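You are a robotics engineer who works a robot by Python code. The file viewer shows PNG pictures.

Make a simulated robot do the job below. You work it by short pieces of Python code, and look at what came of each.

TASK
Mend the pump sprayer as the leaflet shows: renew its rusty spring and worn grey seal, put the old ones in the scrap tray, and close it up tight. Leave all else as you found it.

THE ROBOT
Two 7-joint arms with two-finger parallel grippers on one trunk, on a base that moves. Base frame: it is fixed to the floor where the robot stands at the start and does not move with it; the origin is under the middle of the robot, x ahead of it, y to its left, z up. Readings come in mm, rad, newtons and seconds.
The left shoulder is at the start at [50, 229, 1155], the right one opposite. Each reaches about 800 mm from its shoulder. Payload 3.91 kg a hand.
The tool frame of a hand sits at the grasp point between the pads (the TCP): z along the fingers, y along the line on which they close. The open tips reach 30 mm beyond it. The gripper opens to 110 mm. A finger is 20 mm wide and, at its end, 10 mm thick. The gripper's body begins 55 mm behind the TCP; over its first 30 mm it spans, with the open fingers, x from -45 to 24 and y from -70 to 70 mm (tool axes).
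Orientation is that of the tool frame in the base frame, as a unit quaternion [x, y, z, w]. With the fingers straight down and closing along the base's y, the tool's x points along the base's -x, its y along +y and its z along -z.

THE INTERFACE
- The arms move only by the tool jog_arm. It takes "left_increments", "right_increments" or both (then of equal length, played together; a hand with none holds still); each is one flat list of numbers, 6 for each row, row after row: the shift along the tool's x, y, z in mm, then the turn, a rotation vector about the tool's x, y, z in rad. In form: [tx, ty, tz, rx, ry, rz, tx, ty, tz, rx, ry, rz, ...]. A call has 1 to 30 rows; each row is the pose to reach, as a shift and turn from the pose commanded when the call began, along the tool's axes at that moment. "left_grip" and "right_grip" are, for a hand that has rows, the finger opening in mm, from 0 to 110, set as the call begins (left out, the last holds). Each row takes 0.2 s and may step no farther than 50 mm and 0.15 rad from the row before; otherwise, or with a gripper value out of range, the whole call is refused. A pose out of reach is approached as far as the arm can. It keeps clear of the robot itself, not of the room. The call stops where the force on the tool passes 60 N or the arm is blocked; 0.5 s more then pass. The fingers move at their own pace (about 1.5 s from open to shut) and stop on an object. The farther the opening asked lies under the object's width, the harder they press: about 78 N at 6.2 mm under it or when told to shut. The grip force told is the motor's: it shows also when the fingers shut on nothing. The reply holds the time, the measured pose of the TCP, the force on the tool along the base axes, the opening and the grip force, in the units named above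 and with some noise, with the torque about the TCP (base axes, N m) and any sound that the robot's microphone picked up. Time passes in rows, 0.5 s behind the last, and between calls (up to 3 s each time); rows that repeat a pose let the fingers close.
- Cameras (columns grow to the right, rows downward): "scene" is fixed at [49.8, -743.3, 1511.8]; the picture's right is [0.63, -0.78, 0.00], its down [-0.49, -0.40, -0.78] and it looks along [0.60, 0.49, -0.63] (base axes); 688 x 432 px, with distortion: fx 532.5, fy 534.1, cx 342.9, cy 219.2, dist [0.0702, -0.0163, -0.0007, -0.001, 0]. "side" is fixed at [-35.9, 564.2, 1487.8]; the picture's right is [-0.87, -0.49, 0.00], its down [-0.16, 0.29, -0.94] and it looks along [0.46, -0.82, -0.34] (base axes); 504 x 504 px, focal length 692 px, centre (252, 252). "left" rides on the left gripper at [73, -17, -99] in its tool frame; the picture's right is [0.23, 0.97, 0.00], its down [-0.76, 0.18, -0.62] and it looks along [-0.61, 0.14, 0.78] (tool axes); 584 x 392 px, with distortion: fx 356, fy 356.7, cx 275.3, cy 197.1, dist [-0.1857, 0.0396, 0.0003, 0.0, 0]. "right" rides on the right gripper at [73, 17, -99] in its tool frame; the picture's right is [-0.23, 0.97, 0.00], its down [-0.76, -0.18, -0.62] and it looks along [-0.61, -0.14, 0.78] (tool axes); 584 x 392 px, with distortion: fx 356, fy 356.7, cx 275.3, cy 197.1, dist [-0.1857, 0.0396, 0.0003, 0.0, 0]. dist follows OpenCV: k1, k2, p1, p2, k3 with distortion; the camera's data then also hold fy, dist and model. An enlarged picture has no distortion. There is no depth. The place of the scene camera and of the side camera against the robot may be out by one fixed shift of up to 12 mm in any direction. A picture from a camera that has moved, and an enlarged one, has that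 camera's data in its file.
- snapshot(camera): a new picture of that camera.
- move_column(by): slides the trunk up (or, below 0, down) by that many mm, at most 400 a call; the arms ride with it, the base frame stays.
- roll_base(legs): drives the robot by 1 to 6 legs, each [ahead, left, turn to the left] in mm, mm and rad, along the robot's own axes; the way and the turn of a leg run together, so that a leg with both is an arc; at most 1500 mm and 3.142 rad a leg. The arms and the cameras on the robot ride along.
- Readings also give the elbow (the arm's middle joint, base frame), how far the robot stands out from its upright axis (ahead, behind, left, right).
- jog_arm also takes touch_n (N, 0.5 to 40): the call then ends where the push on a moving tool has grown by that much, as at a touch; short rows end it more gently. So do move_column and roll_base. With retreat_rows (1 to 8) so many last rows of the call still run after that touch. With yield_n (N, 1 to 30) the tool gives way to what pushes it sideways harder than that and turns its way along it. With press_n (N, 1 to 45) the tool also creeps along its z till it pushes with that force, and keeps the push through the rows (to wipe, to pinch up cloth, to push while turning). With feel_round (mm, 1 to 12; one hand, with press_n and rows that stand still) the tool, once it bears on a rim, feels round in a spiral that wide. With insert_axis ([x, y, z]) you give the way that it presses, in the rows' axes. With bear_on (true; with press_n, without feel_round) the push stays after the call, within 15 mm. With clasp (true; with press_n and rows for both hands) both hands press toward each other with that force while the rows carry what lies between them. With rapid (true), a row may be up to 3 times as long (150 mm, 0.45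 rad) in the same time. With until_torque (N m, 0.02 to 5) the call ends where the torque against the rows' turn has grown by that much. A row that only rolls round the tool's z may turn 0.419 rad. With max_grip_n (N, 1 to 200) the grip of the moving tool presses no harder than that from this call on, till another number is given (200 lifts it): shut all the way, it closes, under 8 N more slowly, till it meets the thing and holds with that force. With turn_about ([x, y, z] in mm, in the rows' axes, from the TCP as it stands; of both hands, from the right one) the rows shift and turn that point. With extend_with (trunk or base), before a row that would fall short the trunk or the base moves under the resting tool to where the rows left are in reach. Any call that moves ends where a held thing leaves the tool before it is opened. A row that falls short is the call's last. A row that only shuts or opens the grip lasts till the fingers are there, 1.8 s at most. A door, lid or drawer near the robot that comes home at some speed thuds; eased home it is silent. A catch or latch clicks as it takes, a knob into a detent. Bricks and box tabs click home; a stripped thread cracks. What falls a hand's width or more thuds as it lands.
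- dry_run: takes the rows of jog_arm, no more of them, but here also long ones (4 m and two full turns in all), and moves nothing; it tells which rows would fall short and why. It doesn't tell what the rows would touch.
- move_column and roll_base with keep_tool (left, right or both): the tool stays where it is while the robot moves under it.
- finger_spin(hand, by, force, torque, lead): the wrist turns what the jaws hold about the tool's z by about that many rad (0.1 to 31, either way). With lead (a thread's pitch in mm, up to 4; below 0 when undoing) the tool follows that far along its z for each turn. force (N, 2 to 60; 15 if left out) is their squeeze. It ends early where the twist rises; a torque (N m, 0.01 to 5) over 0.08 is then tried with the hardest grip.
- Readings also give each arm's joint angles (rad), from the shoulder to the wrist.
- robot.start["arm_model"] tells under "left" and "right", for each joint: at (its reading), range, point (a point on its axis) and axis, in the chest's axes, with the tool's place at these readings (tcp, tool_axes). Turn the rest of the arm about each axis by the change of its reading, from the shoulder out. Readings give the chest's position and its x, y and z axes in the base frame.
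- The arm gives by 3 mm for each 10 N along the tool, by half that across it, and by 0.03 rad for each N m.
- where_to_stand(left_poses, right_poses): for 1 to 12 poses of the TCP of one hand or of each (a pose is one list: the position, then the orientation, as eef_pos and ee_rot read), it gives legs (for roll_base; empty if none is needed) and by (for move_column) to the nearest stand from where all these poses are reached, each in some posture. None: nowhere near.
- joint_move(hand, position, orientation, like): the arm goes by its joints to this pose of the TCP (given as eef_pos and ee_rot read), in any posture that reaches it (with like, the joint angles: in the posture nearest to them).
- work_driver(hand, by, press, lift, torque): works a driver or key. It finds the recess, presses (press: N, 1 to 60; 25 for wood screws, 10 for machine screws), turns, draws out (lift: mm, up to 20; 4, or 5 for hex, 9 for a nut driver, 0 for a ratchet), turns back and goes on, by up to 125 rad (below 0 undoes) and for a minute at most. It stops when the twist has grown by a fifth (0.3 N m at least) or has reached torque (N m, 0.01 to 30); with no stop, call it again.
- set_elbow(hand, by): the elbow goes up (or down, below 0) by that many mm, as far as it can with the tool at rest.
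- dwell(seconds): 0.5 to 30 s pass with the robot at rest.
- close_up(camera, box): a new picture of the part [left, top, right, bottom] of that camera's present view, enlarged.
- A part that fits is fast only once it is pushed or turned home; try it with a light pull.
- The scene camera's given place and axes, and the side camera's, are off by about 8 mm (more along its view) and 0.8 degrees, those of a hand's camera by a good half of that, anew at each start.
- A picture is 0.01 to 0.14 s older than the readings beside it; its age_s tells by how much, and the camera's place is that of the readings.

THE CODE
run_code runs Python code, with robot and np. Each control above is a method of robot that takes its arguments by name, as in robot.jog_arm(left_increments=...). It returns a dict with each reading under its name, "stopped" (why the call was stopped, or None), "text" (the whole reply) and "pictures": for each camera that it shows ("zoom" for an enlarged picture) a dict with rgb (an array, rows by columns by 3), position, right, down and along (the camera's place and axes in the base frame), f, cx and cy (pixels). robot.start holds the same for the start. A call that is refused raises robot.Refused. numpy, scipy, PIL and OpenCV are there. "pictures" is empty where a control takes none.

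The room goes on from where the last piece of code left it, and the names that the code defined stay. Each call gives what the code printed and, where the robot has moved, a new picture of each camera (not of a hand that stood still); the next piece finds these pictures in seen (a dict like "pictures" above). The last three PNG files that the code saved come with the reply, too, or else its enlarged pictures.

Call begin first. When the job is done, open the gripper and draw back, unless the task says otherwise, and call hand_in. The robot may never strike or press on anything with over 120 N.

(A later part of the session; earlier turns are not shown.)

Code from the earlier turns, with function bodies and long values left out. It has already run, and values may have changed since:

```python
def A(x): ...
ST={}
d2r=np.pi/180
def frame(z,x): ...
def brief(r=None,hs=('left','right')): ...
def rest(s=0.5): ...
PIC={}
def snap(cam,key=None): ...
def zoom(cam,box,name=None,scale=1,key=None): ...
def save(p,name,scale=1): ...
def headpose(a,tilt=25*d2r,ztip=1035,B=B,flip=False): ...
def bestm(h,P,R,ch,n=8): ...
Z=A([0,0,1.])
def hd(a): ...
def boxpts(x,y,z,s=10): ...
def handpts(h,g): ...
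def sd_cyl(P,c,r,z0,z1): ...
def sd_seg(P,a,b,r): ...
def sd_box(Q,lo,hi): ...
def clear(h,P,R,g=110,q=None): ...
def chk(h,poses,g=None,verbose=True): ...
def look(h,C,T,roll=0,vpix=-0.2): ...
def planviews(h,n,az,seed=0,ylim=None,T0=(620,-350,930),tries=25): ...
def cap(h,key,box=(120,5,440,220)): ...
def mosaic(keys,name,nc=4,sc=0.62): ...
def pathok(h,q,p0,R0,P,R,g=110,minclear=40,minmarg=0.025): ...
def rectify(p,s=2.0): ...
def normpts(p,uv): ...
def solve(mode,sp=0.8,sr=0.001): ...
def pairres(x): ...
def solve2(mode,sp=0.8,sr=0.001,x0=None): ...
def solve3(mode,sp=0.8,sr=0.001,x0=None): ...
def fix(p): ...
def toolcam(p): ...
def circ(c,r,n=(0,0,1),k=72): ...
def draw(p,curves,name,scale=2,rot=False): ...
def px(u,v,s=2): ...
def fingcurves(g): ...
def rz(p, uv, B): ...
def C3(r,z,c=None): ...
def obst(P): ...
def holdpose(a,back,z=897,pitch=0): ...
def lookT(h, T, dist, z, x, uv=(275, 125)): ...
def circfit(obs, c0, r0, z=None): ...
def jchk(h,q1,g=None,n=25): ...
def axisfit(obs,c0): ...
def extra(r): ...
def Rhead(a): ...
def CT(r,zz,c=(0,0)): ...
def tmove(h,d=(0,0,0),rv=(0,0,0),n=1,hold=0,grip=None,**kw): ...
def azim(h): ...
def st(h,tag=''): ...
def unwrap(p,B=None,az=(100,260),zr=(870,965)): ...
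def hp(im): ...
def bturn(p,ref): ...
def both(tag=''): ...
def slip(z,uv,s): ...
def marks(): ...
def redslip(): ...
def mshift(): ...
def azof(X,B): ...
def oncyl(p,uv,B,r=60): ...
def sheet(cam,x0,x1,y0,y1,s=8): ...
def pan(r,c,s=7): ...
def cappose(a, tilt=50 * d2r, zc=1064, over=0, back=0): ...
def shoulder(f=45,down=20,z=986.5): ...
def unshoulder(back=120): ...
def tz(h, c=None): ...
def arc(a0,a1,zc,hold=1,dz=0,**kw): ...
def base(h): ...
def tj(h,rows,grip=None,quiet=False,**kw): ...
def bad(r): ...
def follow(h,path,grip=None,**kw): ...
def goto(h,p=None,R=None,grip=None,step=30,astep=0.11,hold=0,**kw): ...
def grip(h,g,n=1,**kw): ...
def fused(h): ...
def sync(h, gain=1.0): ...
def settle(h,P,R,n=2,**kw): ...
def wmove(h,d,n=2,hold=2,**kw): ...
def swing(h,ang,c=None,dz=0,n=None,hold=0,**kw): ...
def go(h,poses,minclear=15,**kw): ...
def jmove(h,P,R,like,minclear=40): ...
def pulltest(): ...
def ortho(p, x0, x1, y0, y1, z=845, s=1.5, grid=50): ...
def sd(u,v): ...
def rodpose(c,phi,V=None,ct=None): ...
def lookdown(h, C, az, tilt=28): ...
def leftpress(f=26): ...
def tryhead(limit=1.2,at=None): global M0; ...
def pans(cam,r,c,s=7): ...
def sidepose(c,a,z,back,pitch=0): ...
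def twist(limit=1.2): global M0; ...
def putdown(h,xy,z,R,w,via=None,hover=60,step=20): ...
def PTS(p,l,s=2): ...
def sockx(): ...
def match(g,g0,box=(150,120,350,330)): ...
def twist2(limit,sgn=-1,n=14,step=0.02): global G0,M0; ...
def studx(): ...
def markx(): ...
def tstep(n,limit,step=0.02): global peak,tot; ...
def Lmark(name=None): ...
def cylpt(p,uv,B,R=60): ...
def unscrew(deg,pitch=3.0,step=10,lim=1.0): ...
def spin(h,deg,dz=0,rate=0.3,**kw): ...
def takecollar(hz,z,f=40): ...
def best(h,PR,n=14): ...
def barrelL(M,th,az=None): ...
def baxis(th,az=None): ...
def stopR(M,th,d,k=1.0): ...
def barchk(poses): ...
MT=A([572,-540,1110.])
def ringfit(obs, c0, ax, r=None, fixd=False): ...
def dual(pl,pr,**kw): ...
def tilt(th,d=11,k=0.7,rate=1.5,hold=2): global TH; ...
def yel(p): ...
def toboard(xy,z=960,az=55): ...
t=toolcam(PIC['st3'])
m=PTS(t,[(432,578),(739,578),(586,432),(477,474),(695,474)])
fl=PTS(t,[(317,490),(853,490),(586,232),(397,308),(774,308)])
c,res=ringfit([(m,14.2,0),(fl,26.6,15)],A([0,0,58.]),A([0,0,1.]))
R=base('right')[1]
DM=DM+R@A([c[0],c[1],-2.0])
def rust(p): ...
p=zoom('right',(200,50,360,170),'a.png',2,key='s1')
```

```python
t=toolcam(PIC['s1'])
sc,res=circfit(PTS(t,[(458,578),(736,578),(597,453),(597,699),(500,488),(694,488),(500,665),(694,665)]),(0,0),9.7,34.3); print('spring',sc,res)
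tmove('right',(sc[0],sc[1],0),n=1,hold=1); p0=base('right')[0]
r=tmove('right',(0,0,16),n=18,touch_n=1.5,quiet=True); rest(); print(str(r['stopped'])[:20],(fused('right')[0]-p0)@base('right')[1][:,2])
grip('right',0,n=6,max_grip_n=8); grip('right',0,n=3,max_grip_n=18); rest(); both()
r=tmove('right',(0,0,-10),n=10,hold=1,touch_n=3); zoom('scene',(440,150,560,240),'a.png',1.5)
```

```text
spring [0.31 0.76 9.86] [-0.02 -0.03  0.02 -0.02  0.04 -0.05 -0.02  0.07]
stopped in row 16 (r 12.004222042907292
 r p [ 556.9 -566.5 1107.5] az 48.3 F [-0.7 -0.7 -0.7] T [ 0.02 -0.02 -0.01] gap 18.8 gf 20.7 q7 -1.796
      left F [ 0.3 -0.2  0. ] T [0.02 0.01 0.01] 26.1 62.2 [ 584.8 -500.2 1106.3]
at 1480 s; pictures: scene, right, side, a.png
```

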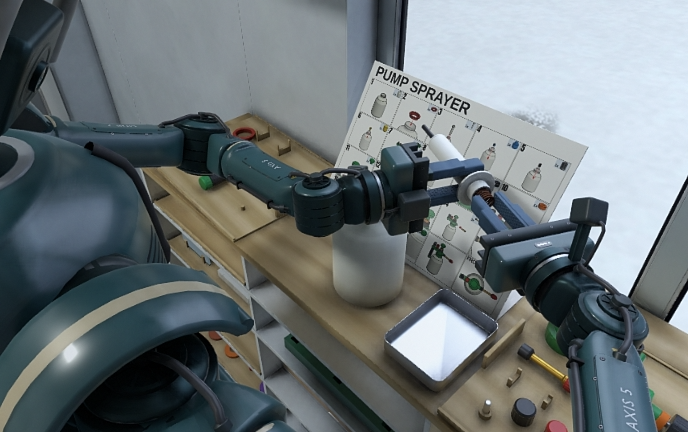

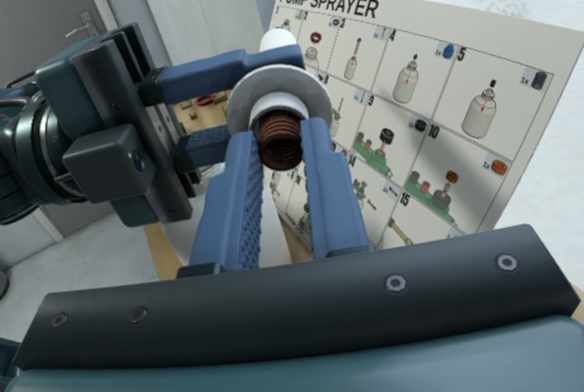

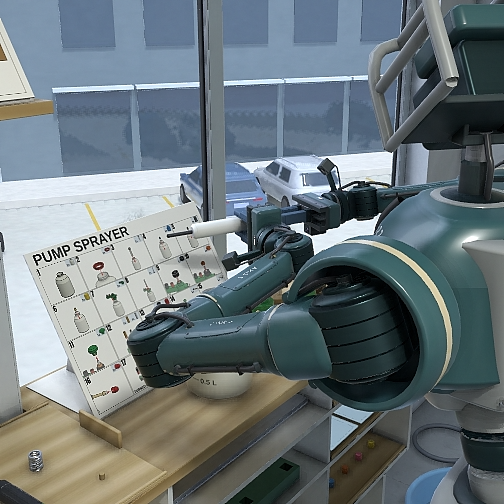

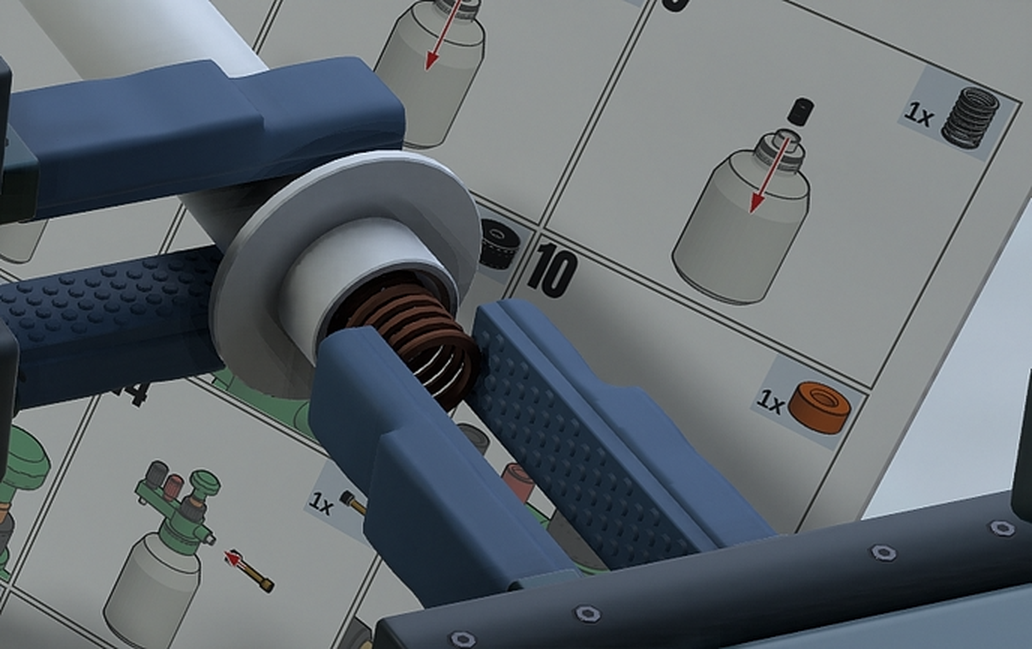

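```python
r=tmove('right',(0,0,-9),n=8,hold=1,touch_n=3); zoom('scene',(440,150,560,240),'a.png',1.5); zoom('right',(200,30,360,170),'b.png',2)
```

```text
at 1482 s; pictures: scene, right, side, a.png, b.png
```

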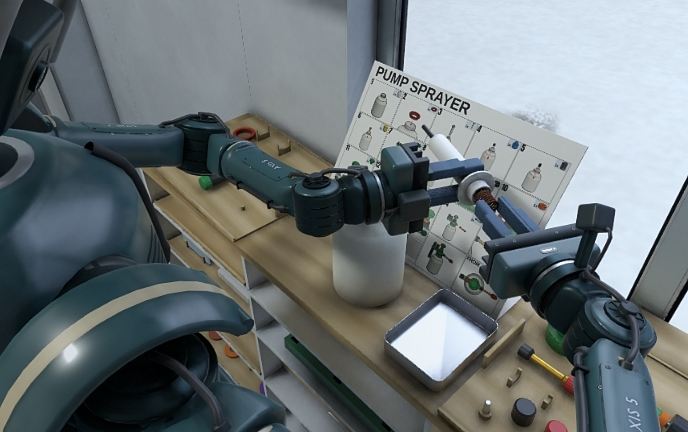

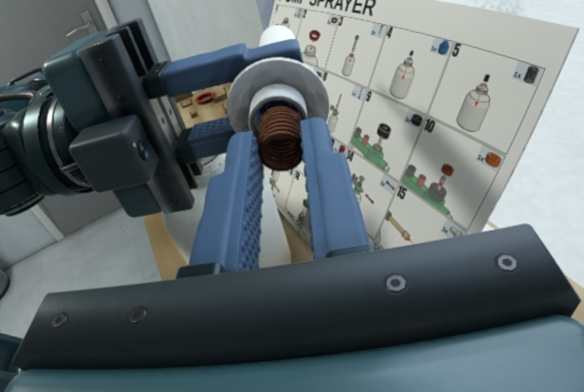

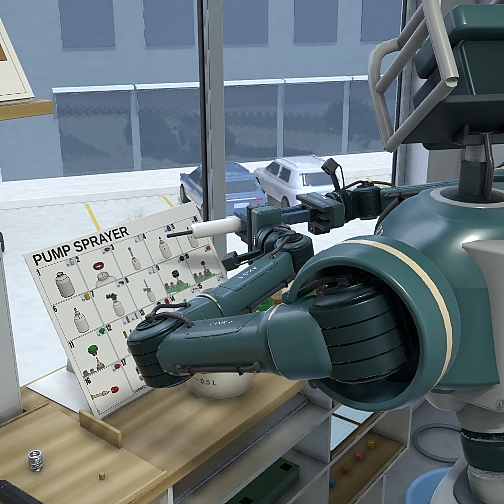

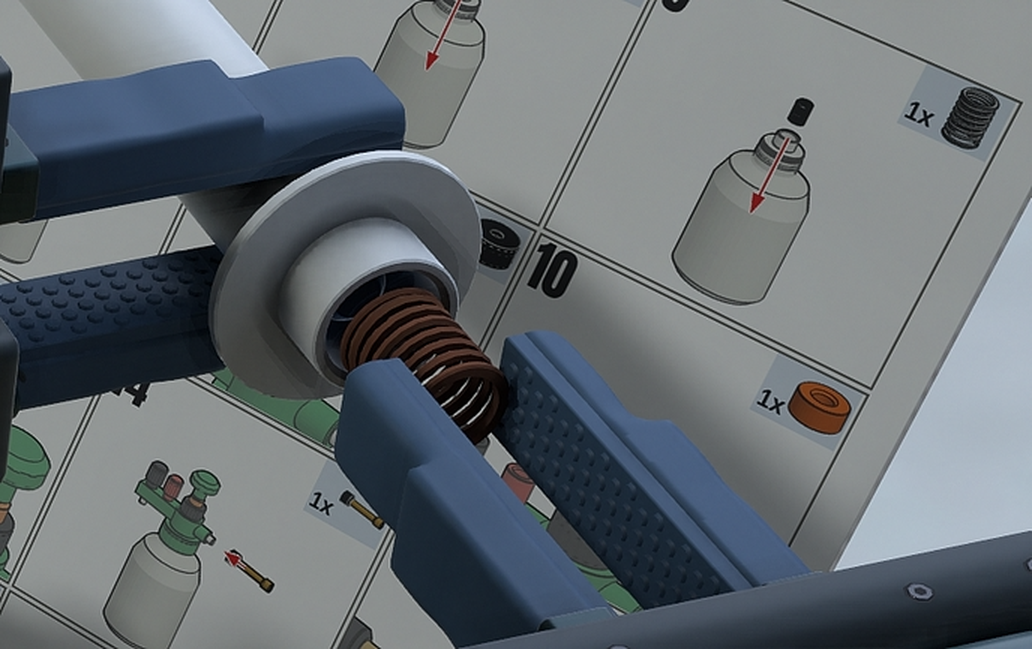

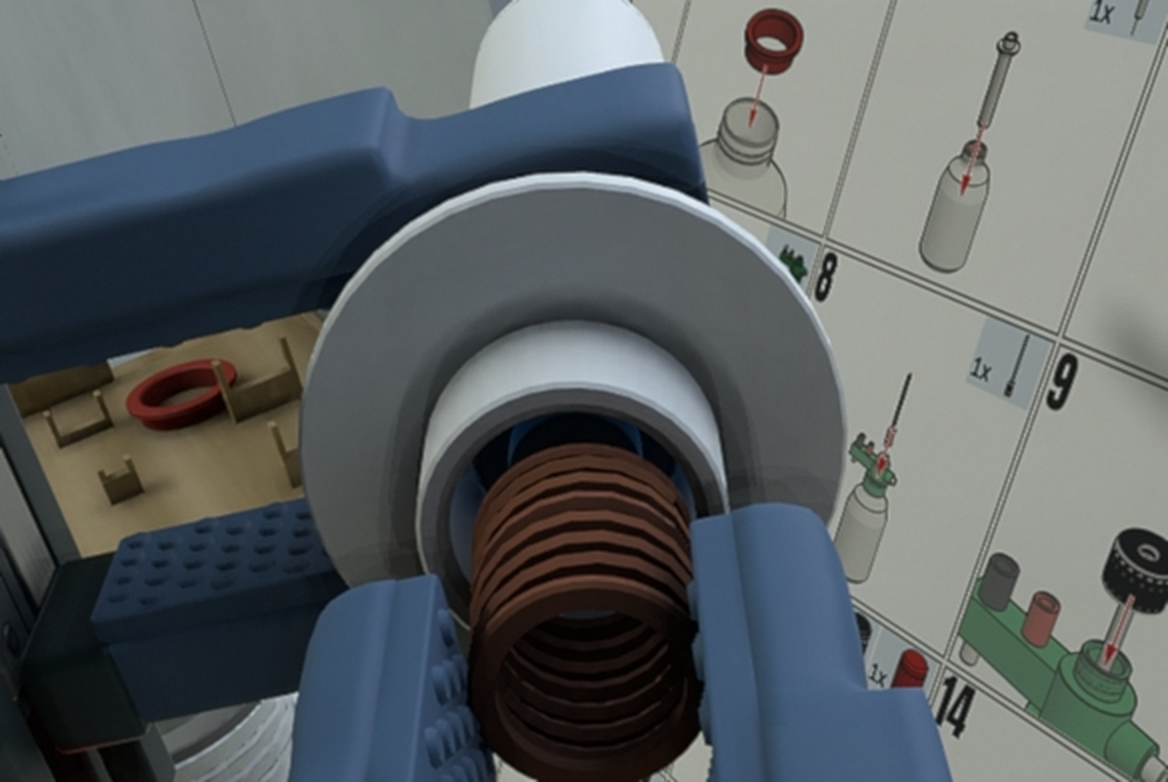

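```python
tmove('right',(0,0,-20),n=4,hold=1); goto('left',*barrelL(MT,84)); TH=84
zoom('right',(200,20,360,127),'b.png',1.5,key='b0')
go('right',[stopR(MT,90,90),(A([500,-680,1090]),frame(hd(55*d2r)*0.6-Z*0.8,hd(55*d2r))),(A([500,-660,1020]),Rhead(30*d2r))],step=25,astep=0.09)
MPARK=MT+A([10,90,140.])
go('left',[barrelL(MT+Z*60,84),barrelL(MPARK,84)],step=15)
SP=A([505,-530.]); Rt=Rhead(-8*d2r)
go('right',[(A([*SP,965]),Rt)],step=20); sync('right'); goto('right',A([*SP,950]),Rt); brief()
f=fix(snap('right','tray1')); save(ortho(f,441,641,-641,-421,z=843,s=4),'a.png')
```

```text
left p [ 593.6 -413.  1246.5] z [0.823, -0.568, 0.001] x [0.565, 0.819, -0.098] F [ 0.8  0.1 -0.8] T [0.04 0.   0.01] gap 26.1 gf 62.0 q [ 1.39  0.27 -1.14  2.01  0.13 -1.28 -0.34] el [ 496.  -36. 1123.]
right p [ 503.3 -531.1  949.6] z [-0.0, -0.004, -1.0] x [0.99, -0.142, 0.0] F [0.6 0.1 1.3] T [ 0.02 -0.01  0.02] gap 18.8 gf 20.0 q [ 1.61  0.84 -1.72  1.91 -1.59  1.45  1.07] el [ 308. -758. 1175.]
t 1496.3 stopped None chest [ 105.3 -275.8 1169.8] ["right joints allow a turn about the tool's z of: [1.92, -4.014]"]
at 1496 s; pictures: scene, right, left, side, b.png, a.png
```

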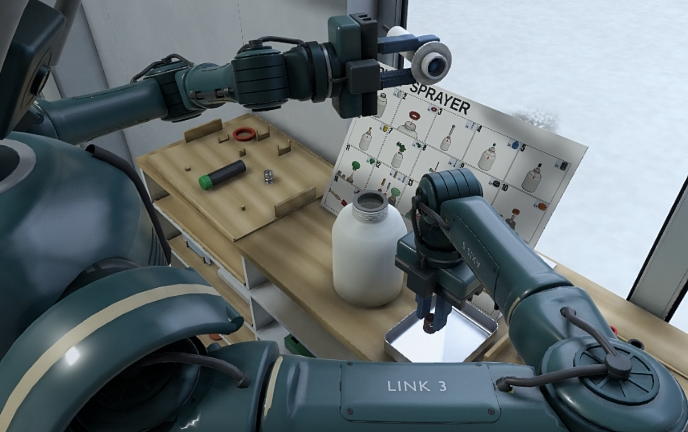

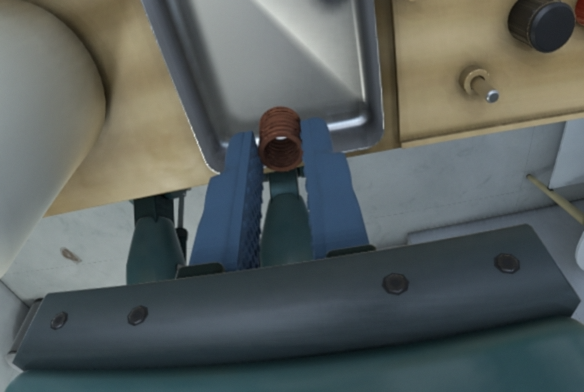

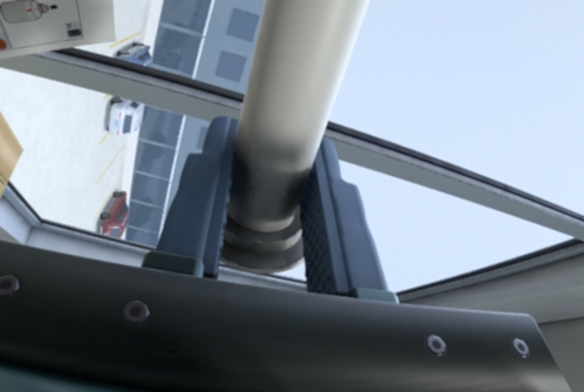

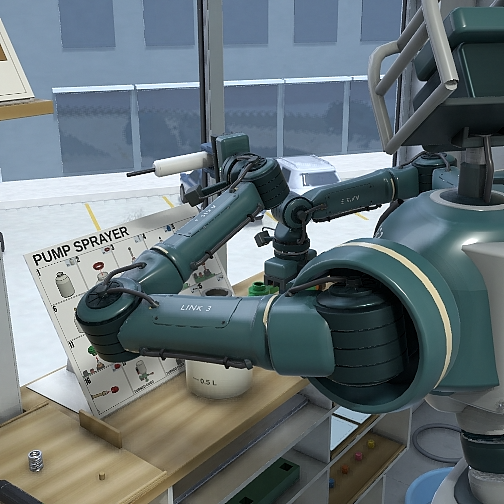

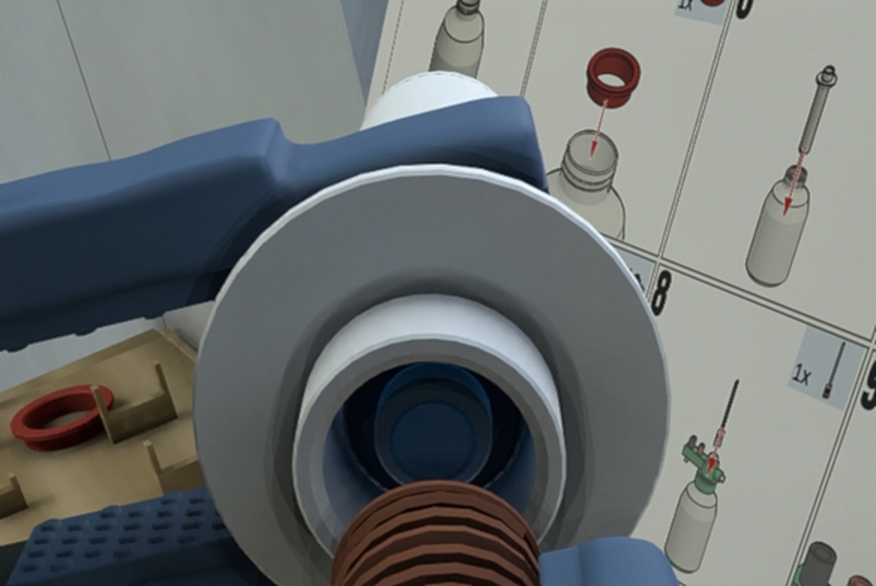

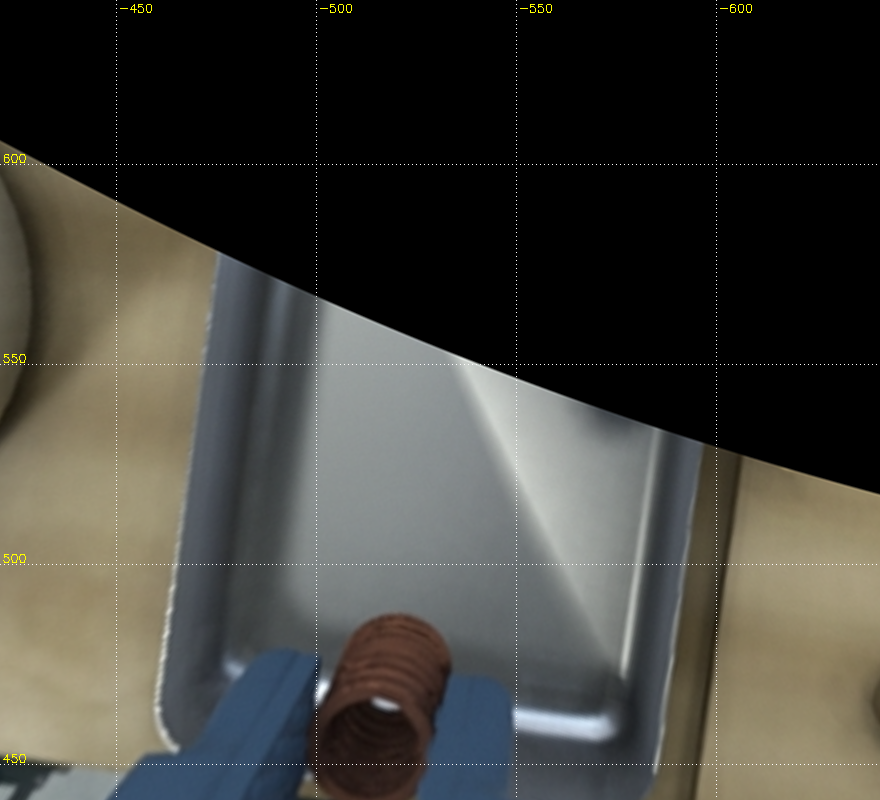

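```python
SP=A([500,-527.])
goto('right',A([*SP,900]),Rt,step=8,touch_n=2)
r=goto('right',A([*SP,880]),None,step=1,touch_n=1.5,quiet=True); rest(); st('right',str(r['stopped'])[:20])
if r['stopped']:
    grip('right',23.5,n=5,max_grip_n=5); grip('right',32,n=3); wmove('right',(0,0,60),n=6,hold=1); sync('right')
    zoom('right',(130,0,430,200),'a.png',1.5)
    go('right',[(A([500,-660,1020]),Rhead(30*d2r)),(A([500,-690,1100]),frame(hd(55*d2r)*0.6-Z*0.8,hd(55*d2r))),stopR(MT,90,90)],step=30,grip=0,max_grip_n=20)
    go('left',[barrelL(MT+Z*60,84),barrelL(MT,84)],step=15); settle('left',*barrelL(MT,88),n=1); TH=88
    settle('right',*stopR(MT+DM,88,30),step=12,n=1)
    zoom('right',(180,20,380,154),'b.png',2,key='st4')
```

```text
stopped in row 10 (r r p [ 499.6 -528.3  893.2] az -8.1 F [ 0.3  0.6 -0.8] T [-0.02  0.01 -0.05] gap 18.8 gf 20.2 q7 1.091
at 1520 s; pictures: scene, right, left, side, a.png, b.png
```

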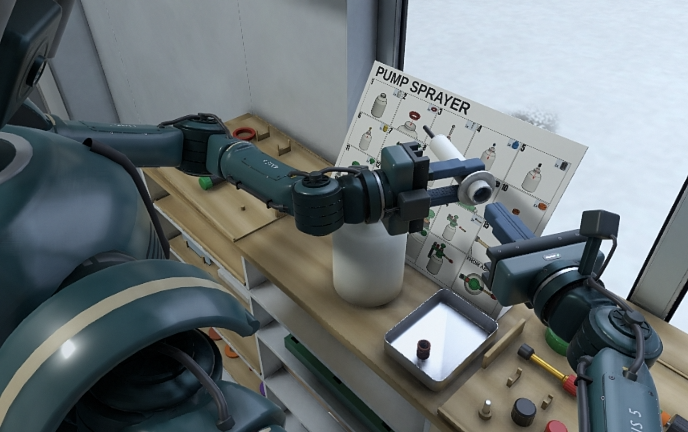

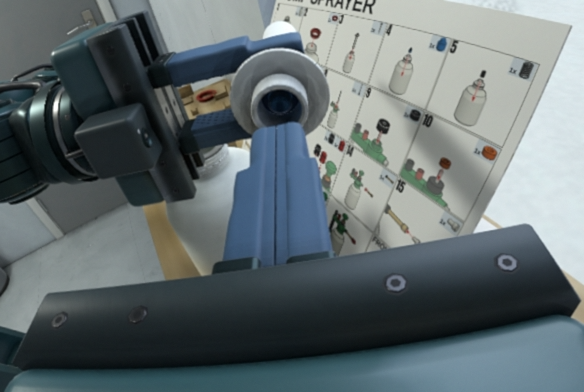

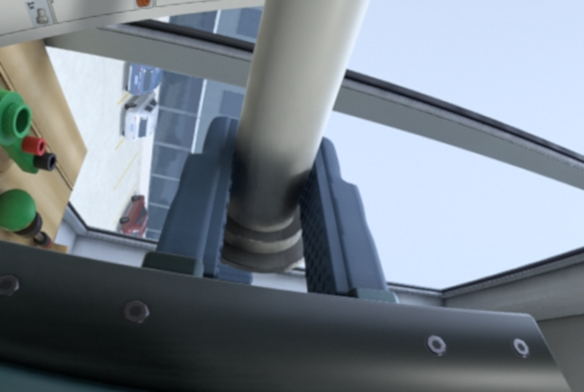

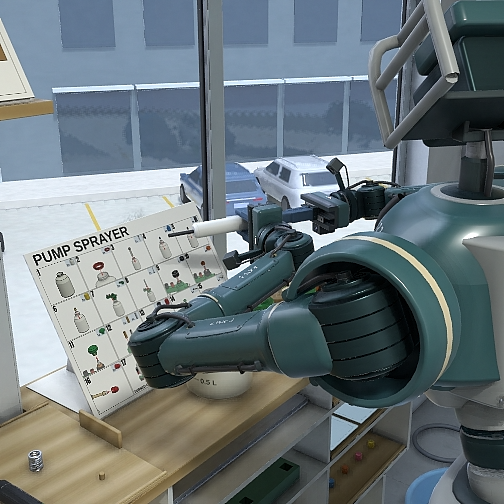

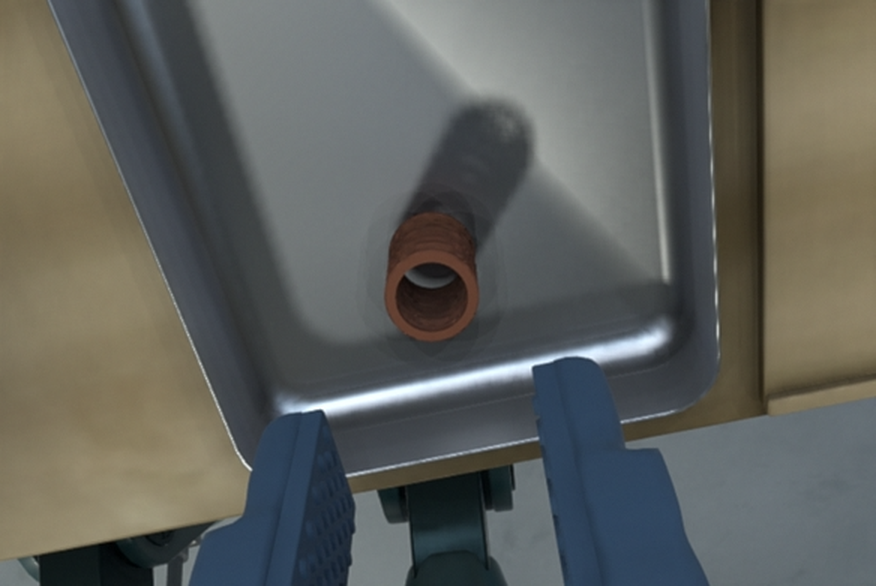

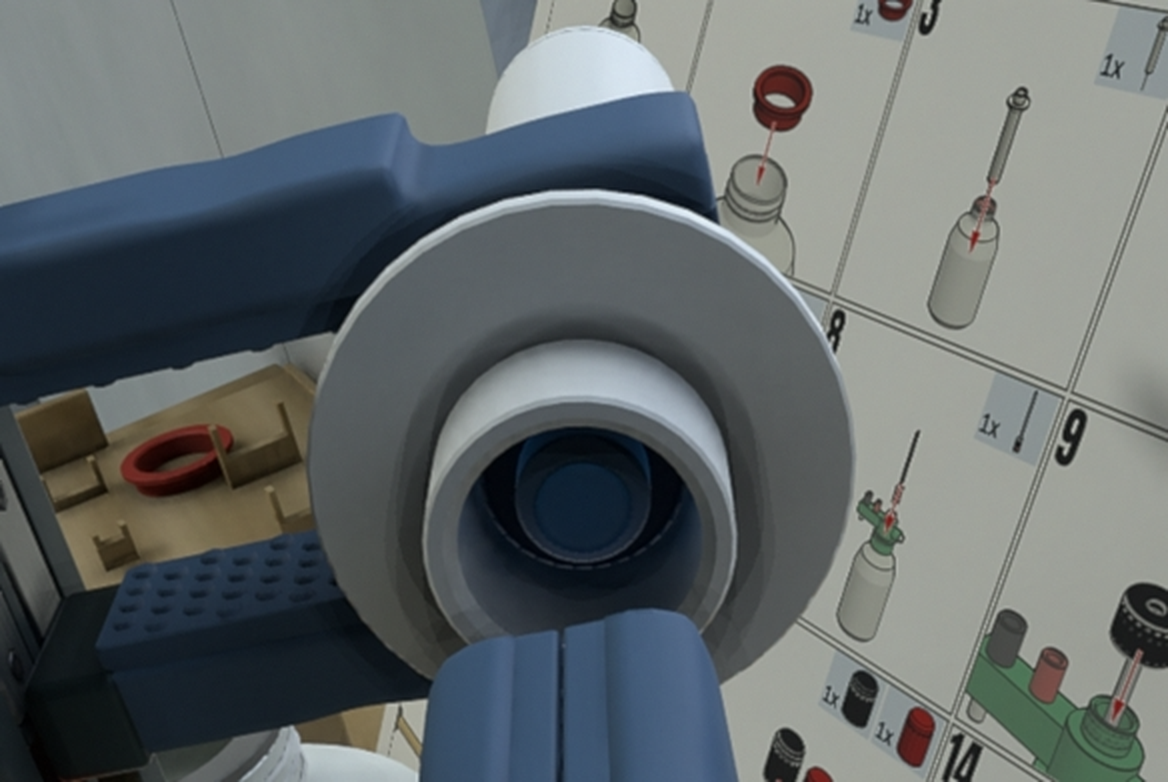

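```python
t=toolcam(PIC['st4'])
m=PTS(t,[(423,548),(737,548),(580,396),(469,440),(691,440)]); fl=PTS(t,[(307,458),(856,458),(581,196),(388,273),(775,273)])
c,res=ringfit([(m,14.2,0),(fl,26.6,15)],A([0,0,59.]),A([0,0,1.])); print('mouth in tool',c,res)
R=base('right')[1]; DM=DM+R@A([c[0],c[1],0]); print(DM)
goto('right',*stopR(MT+DM,88,12.5),step=4,hold=1)
def blue(p):
    im=p['rgb'].astype(int); return int(((im[...,2]>70)&(im[...,0]<0.35*im[...,2]))[200:330,200:380].sum())
tilt(104,d=12.5,k=0.7)
for th in (108,111,114,117):
    tilt(th,d=12.5,k=0.7,rate=0.75,hold=5); p=zoom('right',(200,50,360,157)); y=blue(p); print(th,y)
    if y>1500: break
save(p,'a.png',2); zoom('scene',(440,150,540,230),'b.png',1.5)
```

```text
mouth in tool [ 1.6   0.02 58.76] [ 0.2   0.08  0.08  0.09 -0.06 -0.06  0.15 -0.03 -0.06 -0.05 -0.07]
[ 1.04 -0.72 -2.18]
108 0
111 0
114 0
117 0
at 1532 s; pictures: scene, right, left, side, a.png, b.png
```

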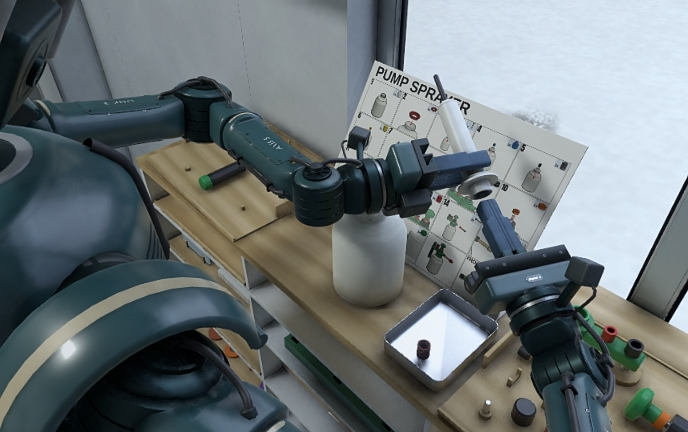

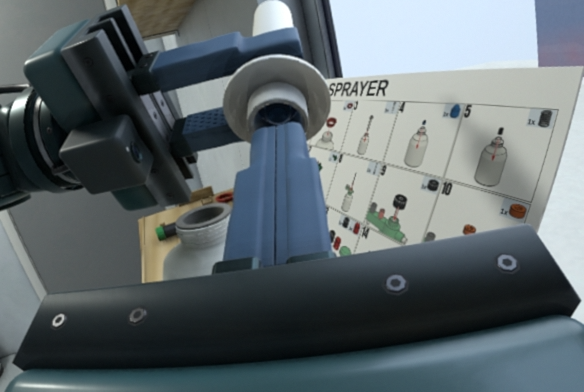

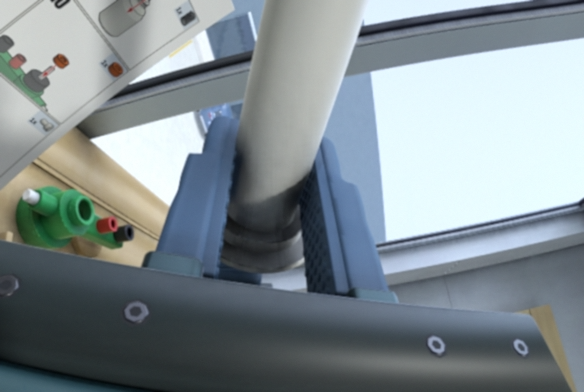

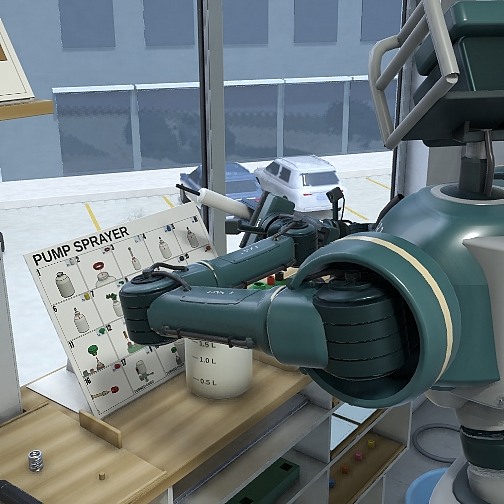

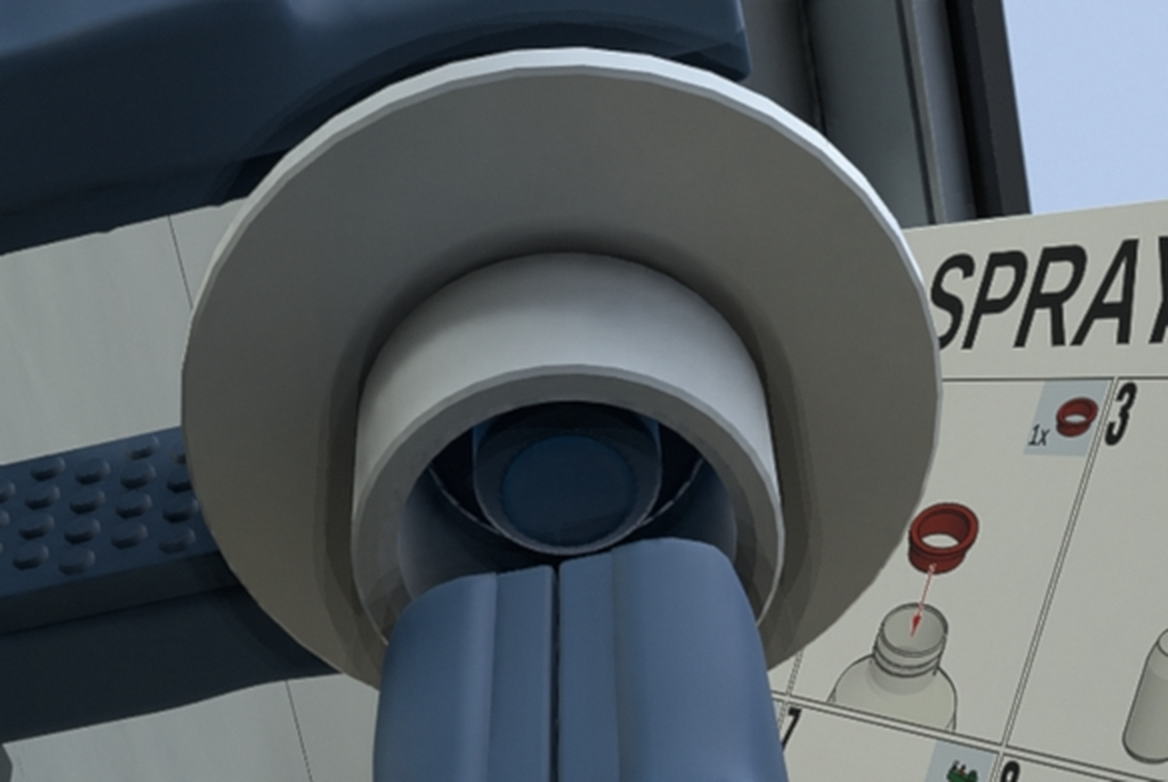

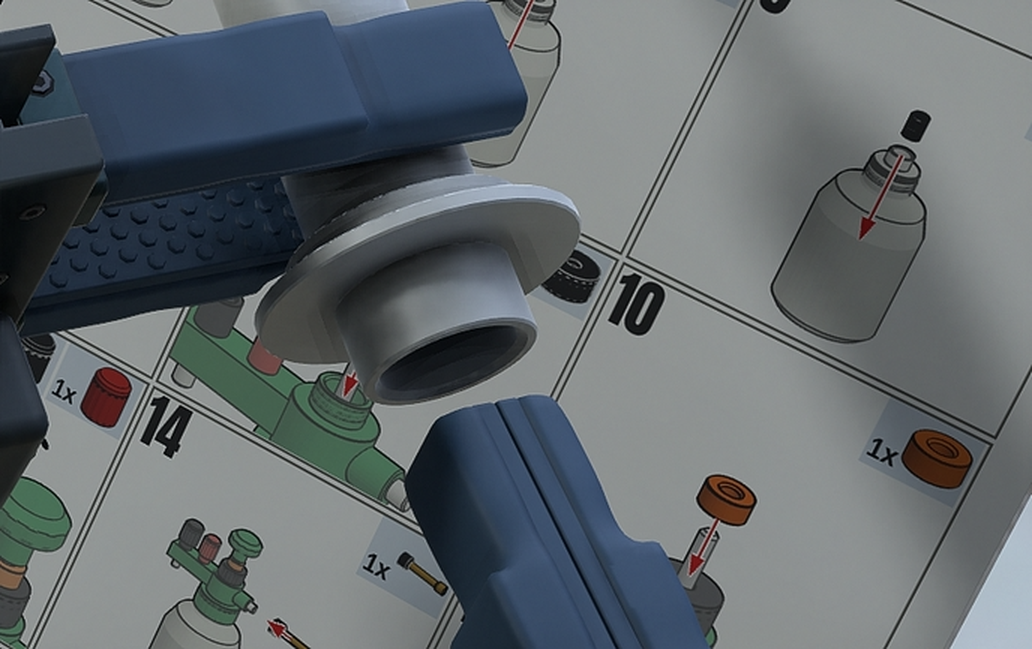

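```python
t=toolcam(p); axt=-(base('right')[1].T@baxis(TH)); print(axt)
m=PTS(t,[(352,560),(783,560),(568,365),(415,425),(721,425)]); fl=PTS(t,[(181,385),(942,385),(565,65),(292,160),(835,160)])
c,res=ringfit([(m,14.2,0),(fl,26.6,15)],A([0,0,43.]),axt); print('mouth in tool',c,res,'wanted',A([0,0,30])+axt*12.5)
e=c-(A([0,0,30])+axt*12.5); R=base('right')[1]; DM=DM+R@A([e[0],e[1],max(min(e[2],2),0)]); print(DM)
for th in (117.5,120,123,126,129):
    tilt(th,d=12,k=0.7,rate=0.75,hold=5); p=zoom('right',(200,50,360,157)); y=blue(p); print(th,y,ST['right_joint angles'][6])
    if y>300: break
save(p,'a.png',2); zoom('scene',(440,150,540,230),'b.png',1.5)
```

```text
[0.14 0.   0.99]
mouth in tool [ 2.22 -0.83 43.09] [-0.03  0.06  0.31 -0.02 -0.24 -0.15  0.01 -0.18  0.13 -0.01  0.12] wanted [ 1.76  0.   42.38]
[ 0.66  0.19 -1.52]
117.5 0 -2.388
120 0 -2.421
123 0 -2.452
126 0 -2.478
129 0 -2.506
at 1541 s; pictures: scene, right, left, side, a.png, b.png
```

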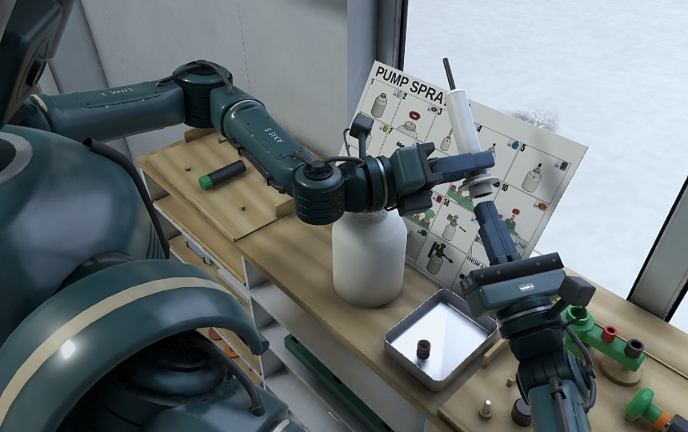

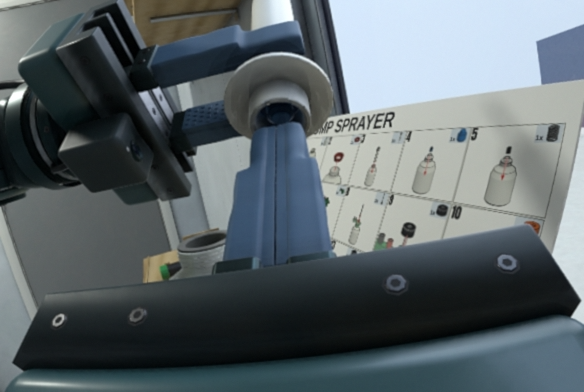

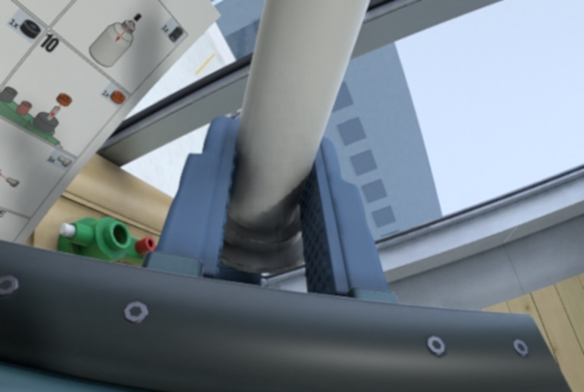

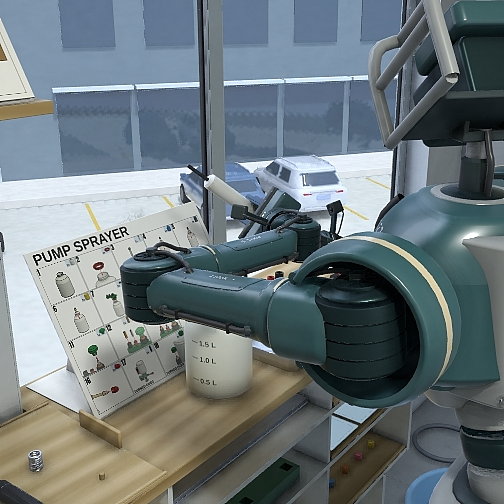

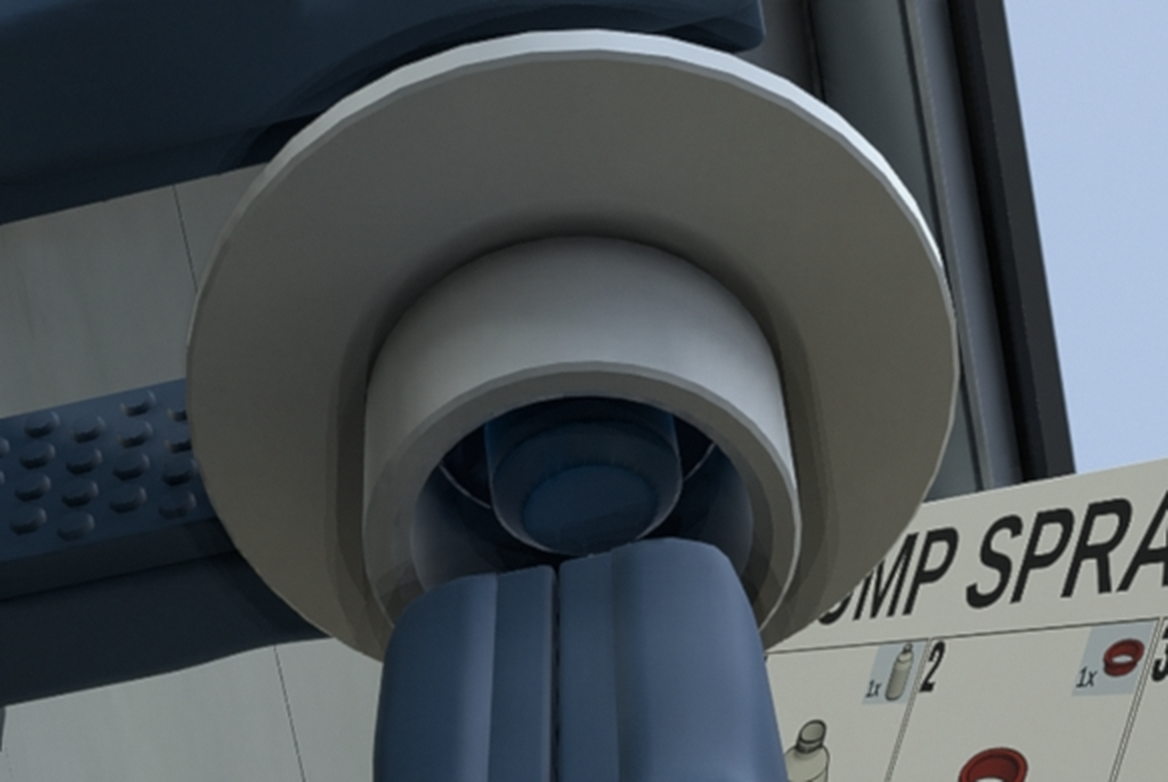

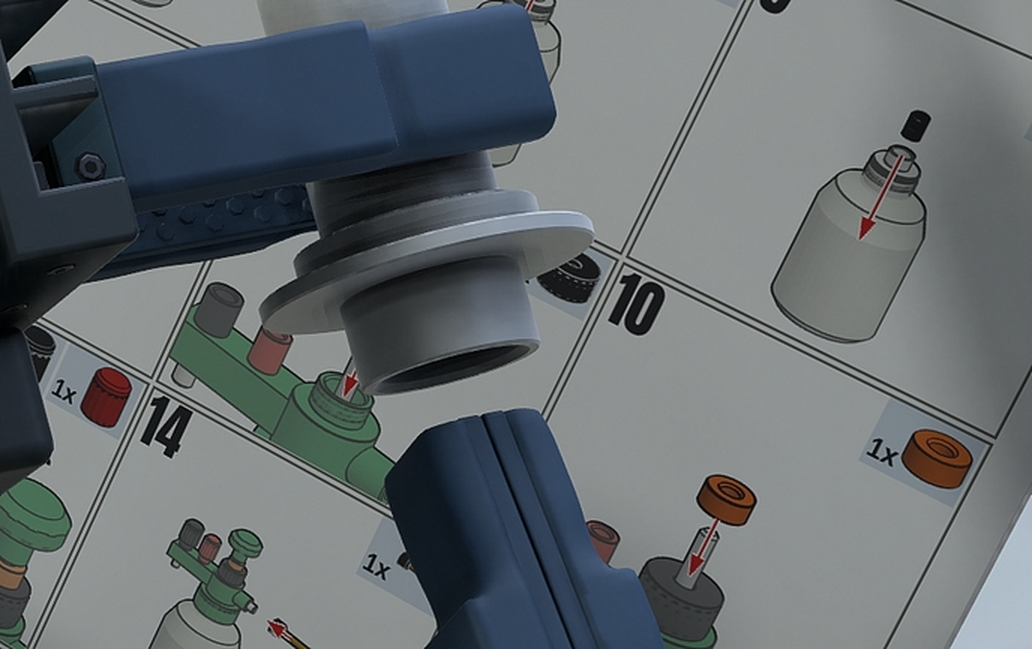

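```python
tilt(90,d=13,k=0.7,rate=2.5)
goto('right',*stopR(MT+DM,90,45),step=10)
go('left',[barrelL(MT+Z*25,72)],step=5,astep=0.04); rest(); zoom('scene',(420,130,540,220),'b.png',1)
print(barchk([barrelL(MT+Z*50,62)]))
go('left',[barrelL(MT+Z*50,64)],step=5,astep=0.03); r=rest(1.0); print(extra(r)); zoom('scene',(420,100,540,190),'c.png',1)
go('left',[barrelL(MT,88)],step=10,astep=0.06); TH=88
zoom('right',(180,20,380,154),'a.png',2,key='st5')
```

```text
(82.91159244432619, 'neck')
[]
at 1552 s; pictures: scene, right, left, side, b.png, c.png, a.png
```

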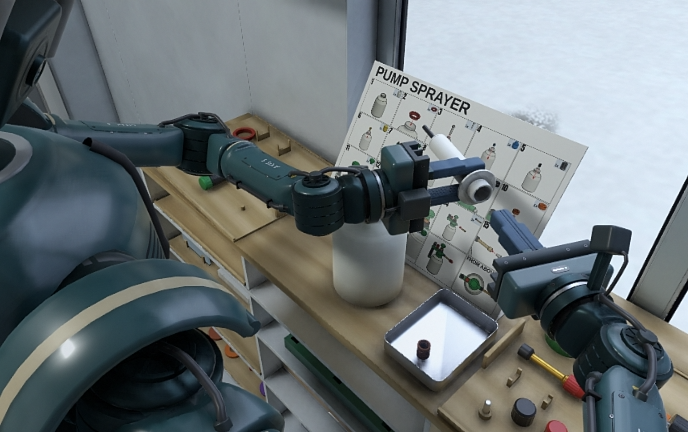

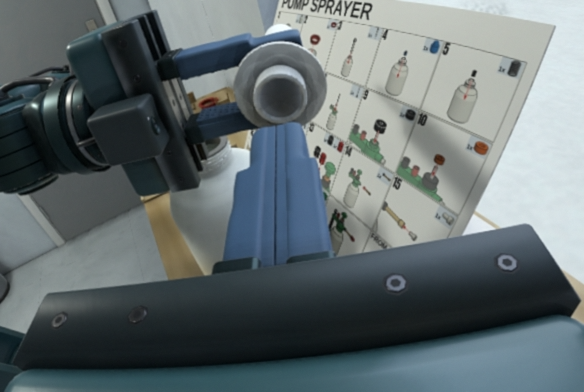

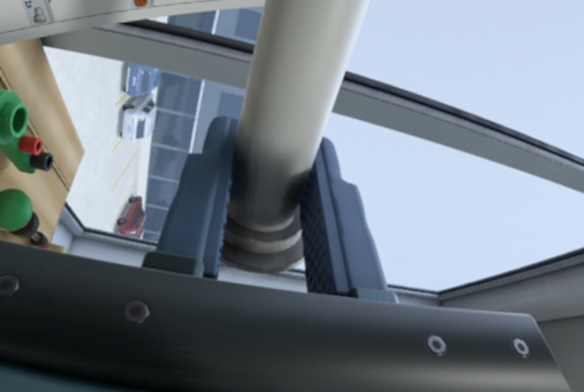

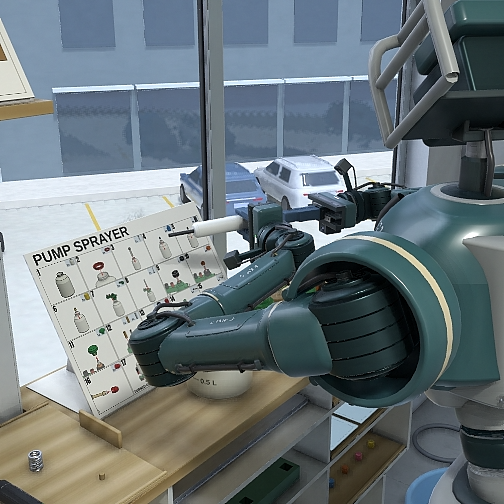

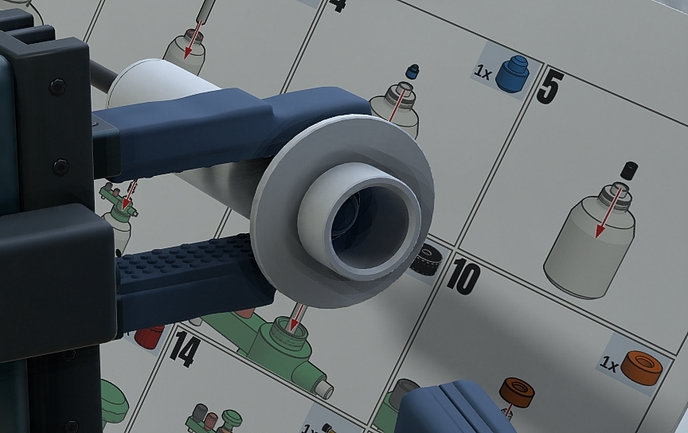

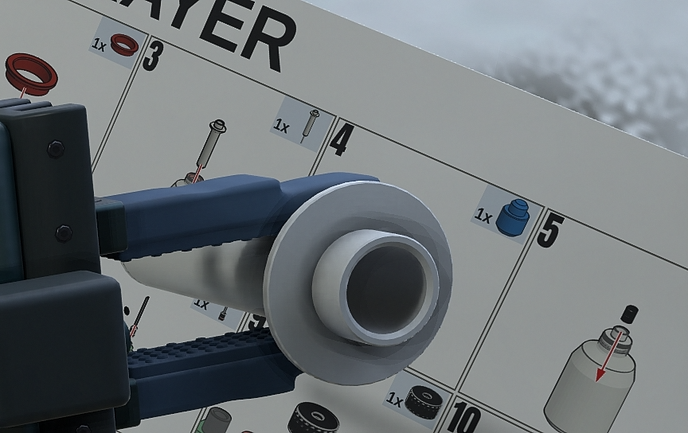

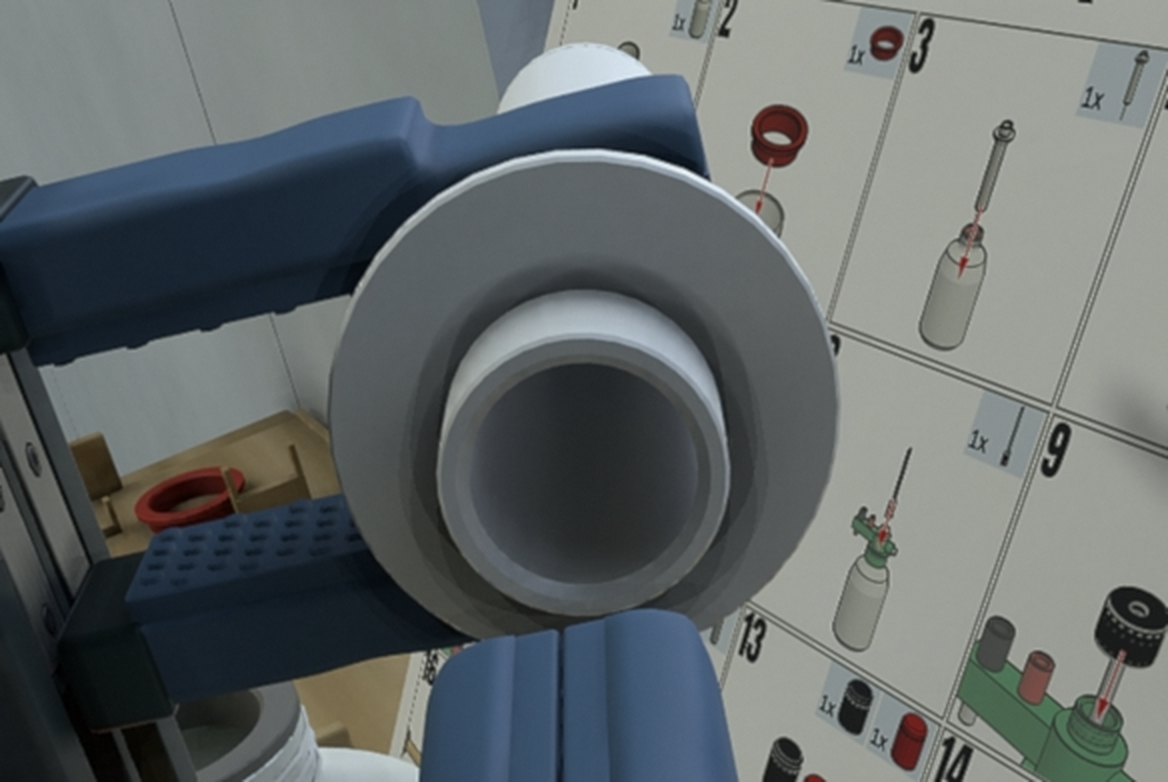

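```python
t=toolcam(PIC['st5']); axt=-(base('right')[1].T@baxis(TH))
m=PTS(t,[(437,475),(731,475),(584,335),(480,376),(688,376),(584,615)]); fl=PTS(t,[(328,405),(839,405),(584,154),(403,227),(764,227)])
c,res=ringfit([(m,14.2,0),(fl,26.6,15)],A([0,0,74.]),axt); print('mouth in tool',c,res)
R=base('right')[1]; DM=DM+R@A([c[0],c[1],0]); print(DM)
goto('right',*stopR(MT+DM,88,11.5),step=6,hold=1)
tilt(100,d=11.5,k=0.7,rate=3,hold=0); tilt(118,d=11.5,k=0.7,rate=4.5,hold=6)
p=zoom('right',(200,50,360,157)); print(blue(p)); save(p,'a.png',2); zoom('scene',(440,150,540,230),'b.png',1.5)
```

```text
mouth in tool [ 1.26  0.25 74.32] [ 0.08  0.24 -0.03  0.03  0.1  -0.07 -0.05 -0.15 -0.07  0.04 -0.11  0.08]
[ 0.86  0.05 -0.26]
471
at 1557 s; pictures: scene, right, left, side, a.png, b.png
```

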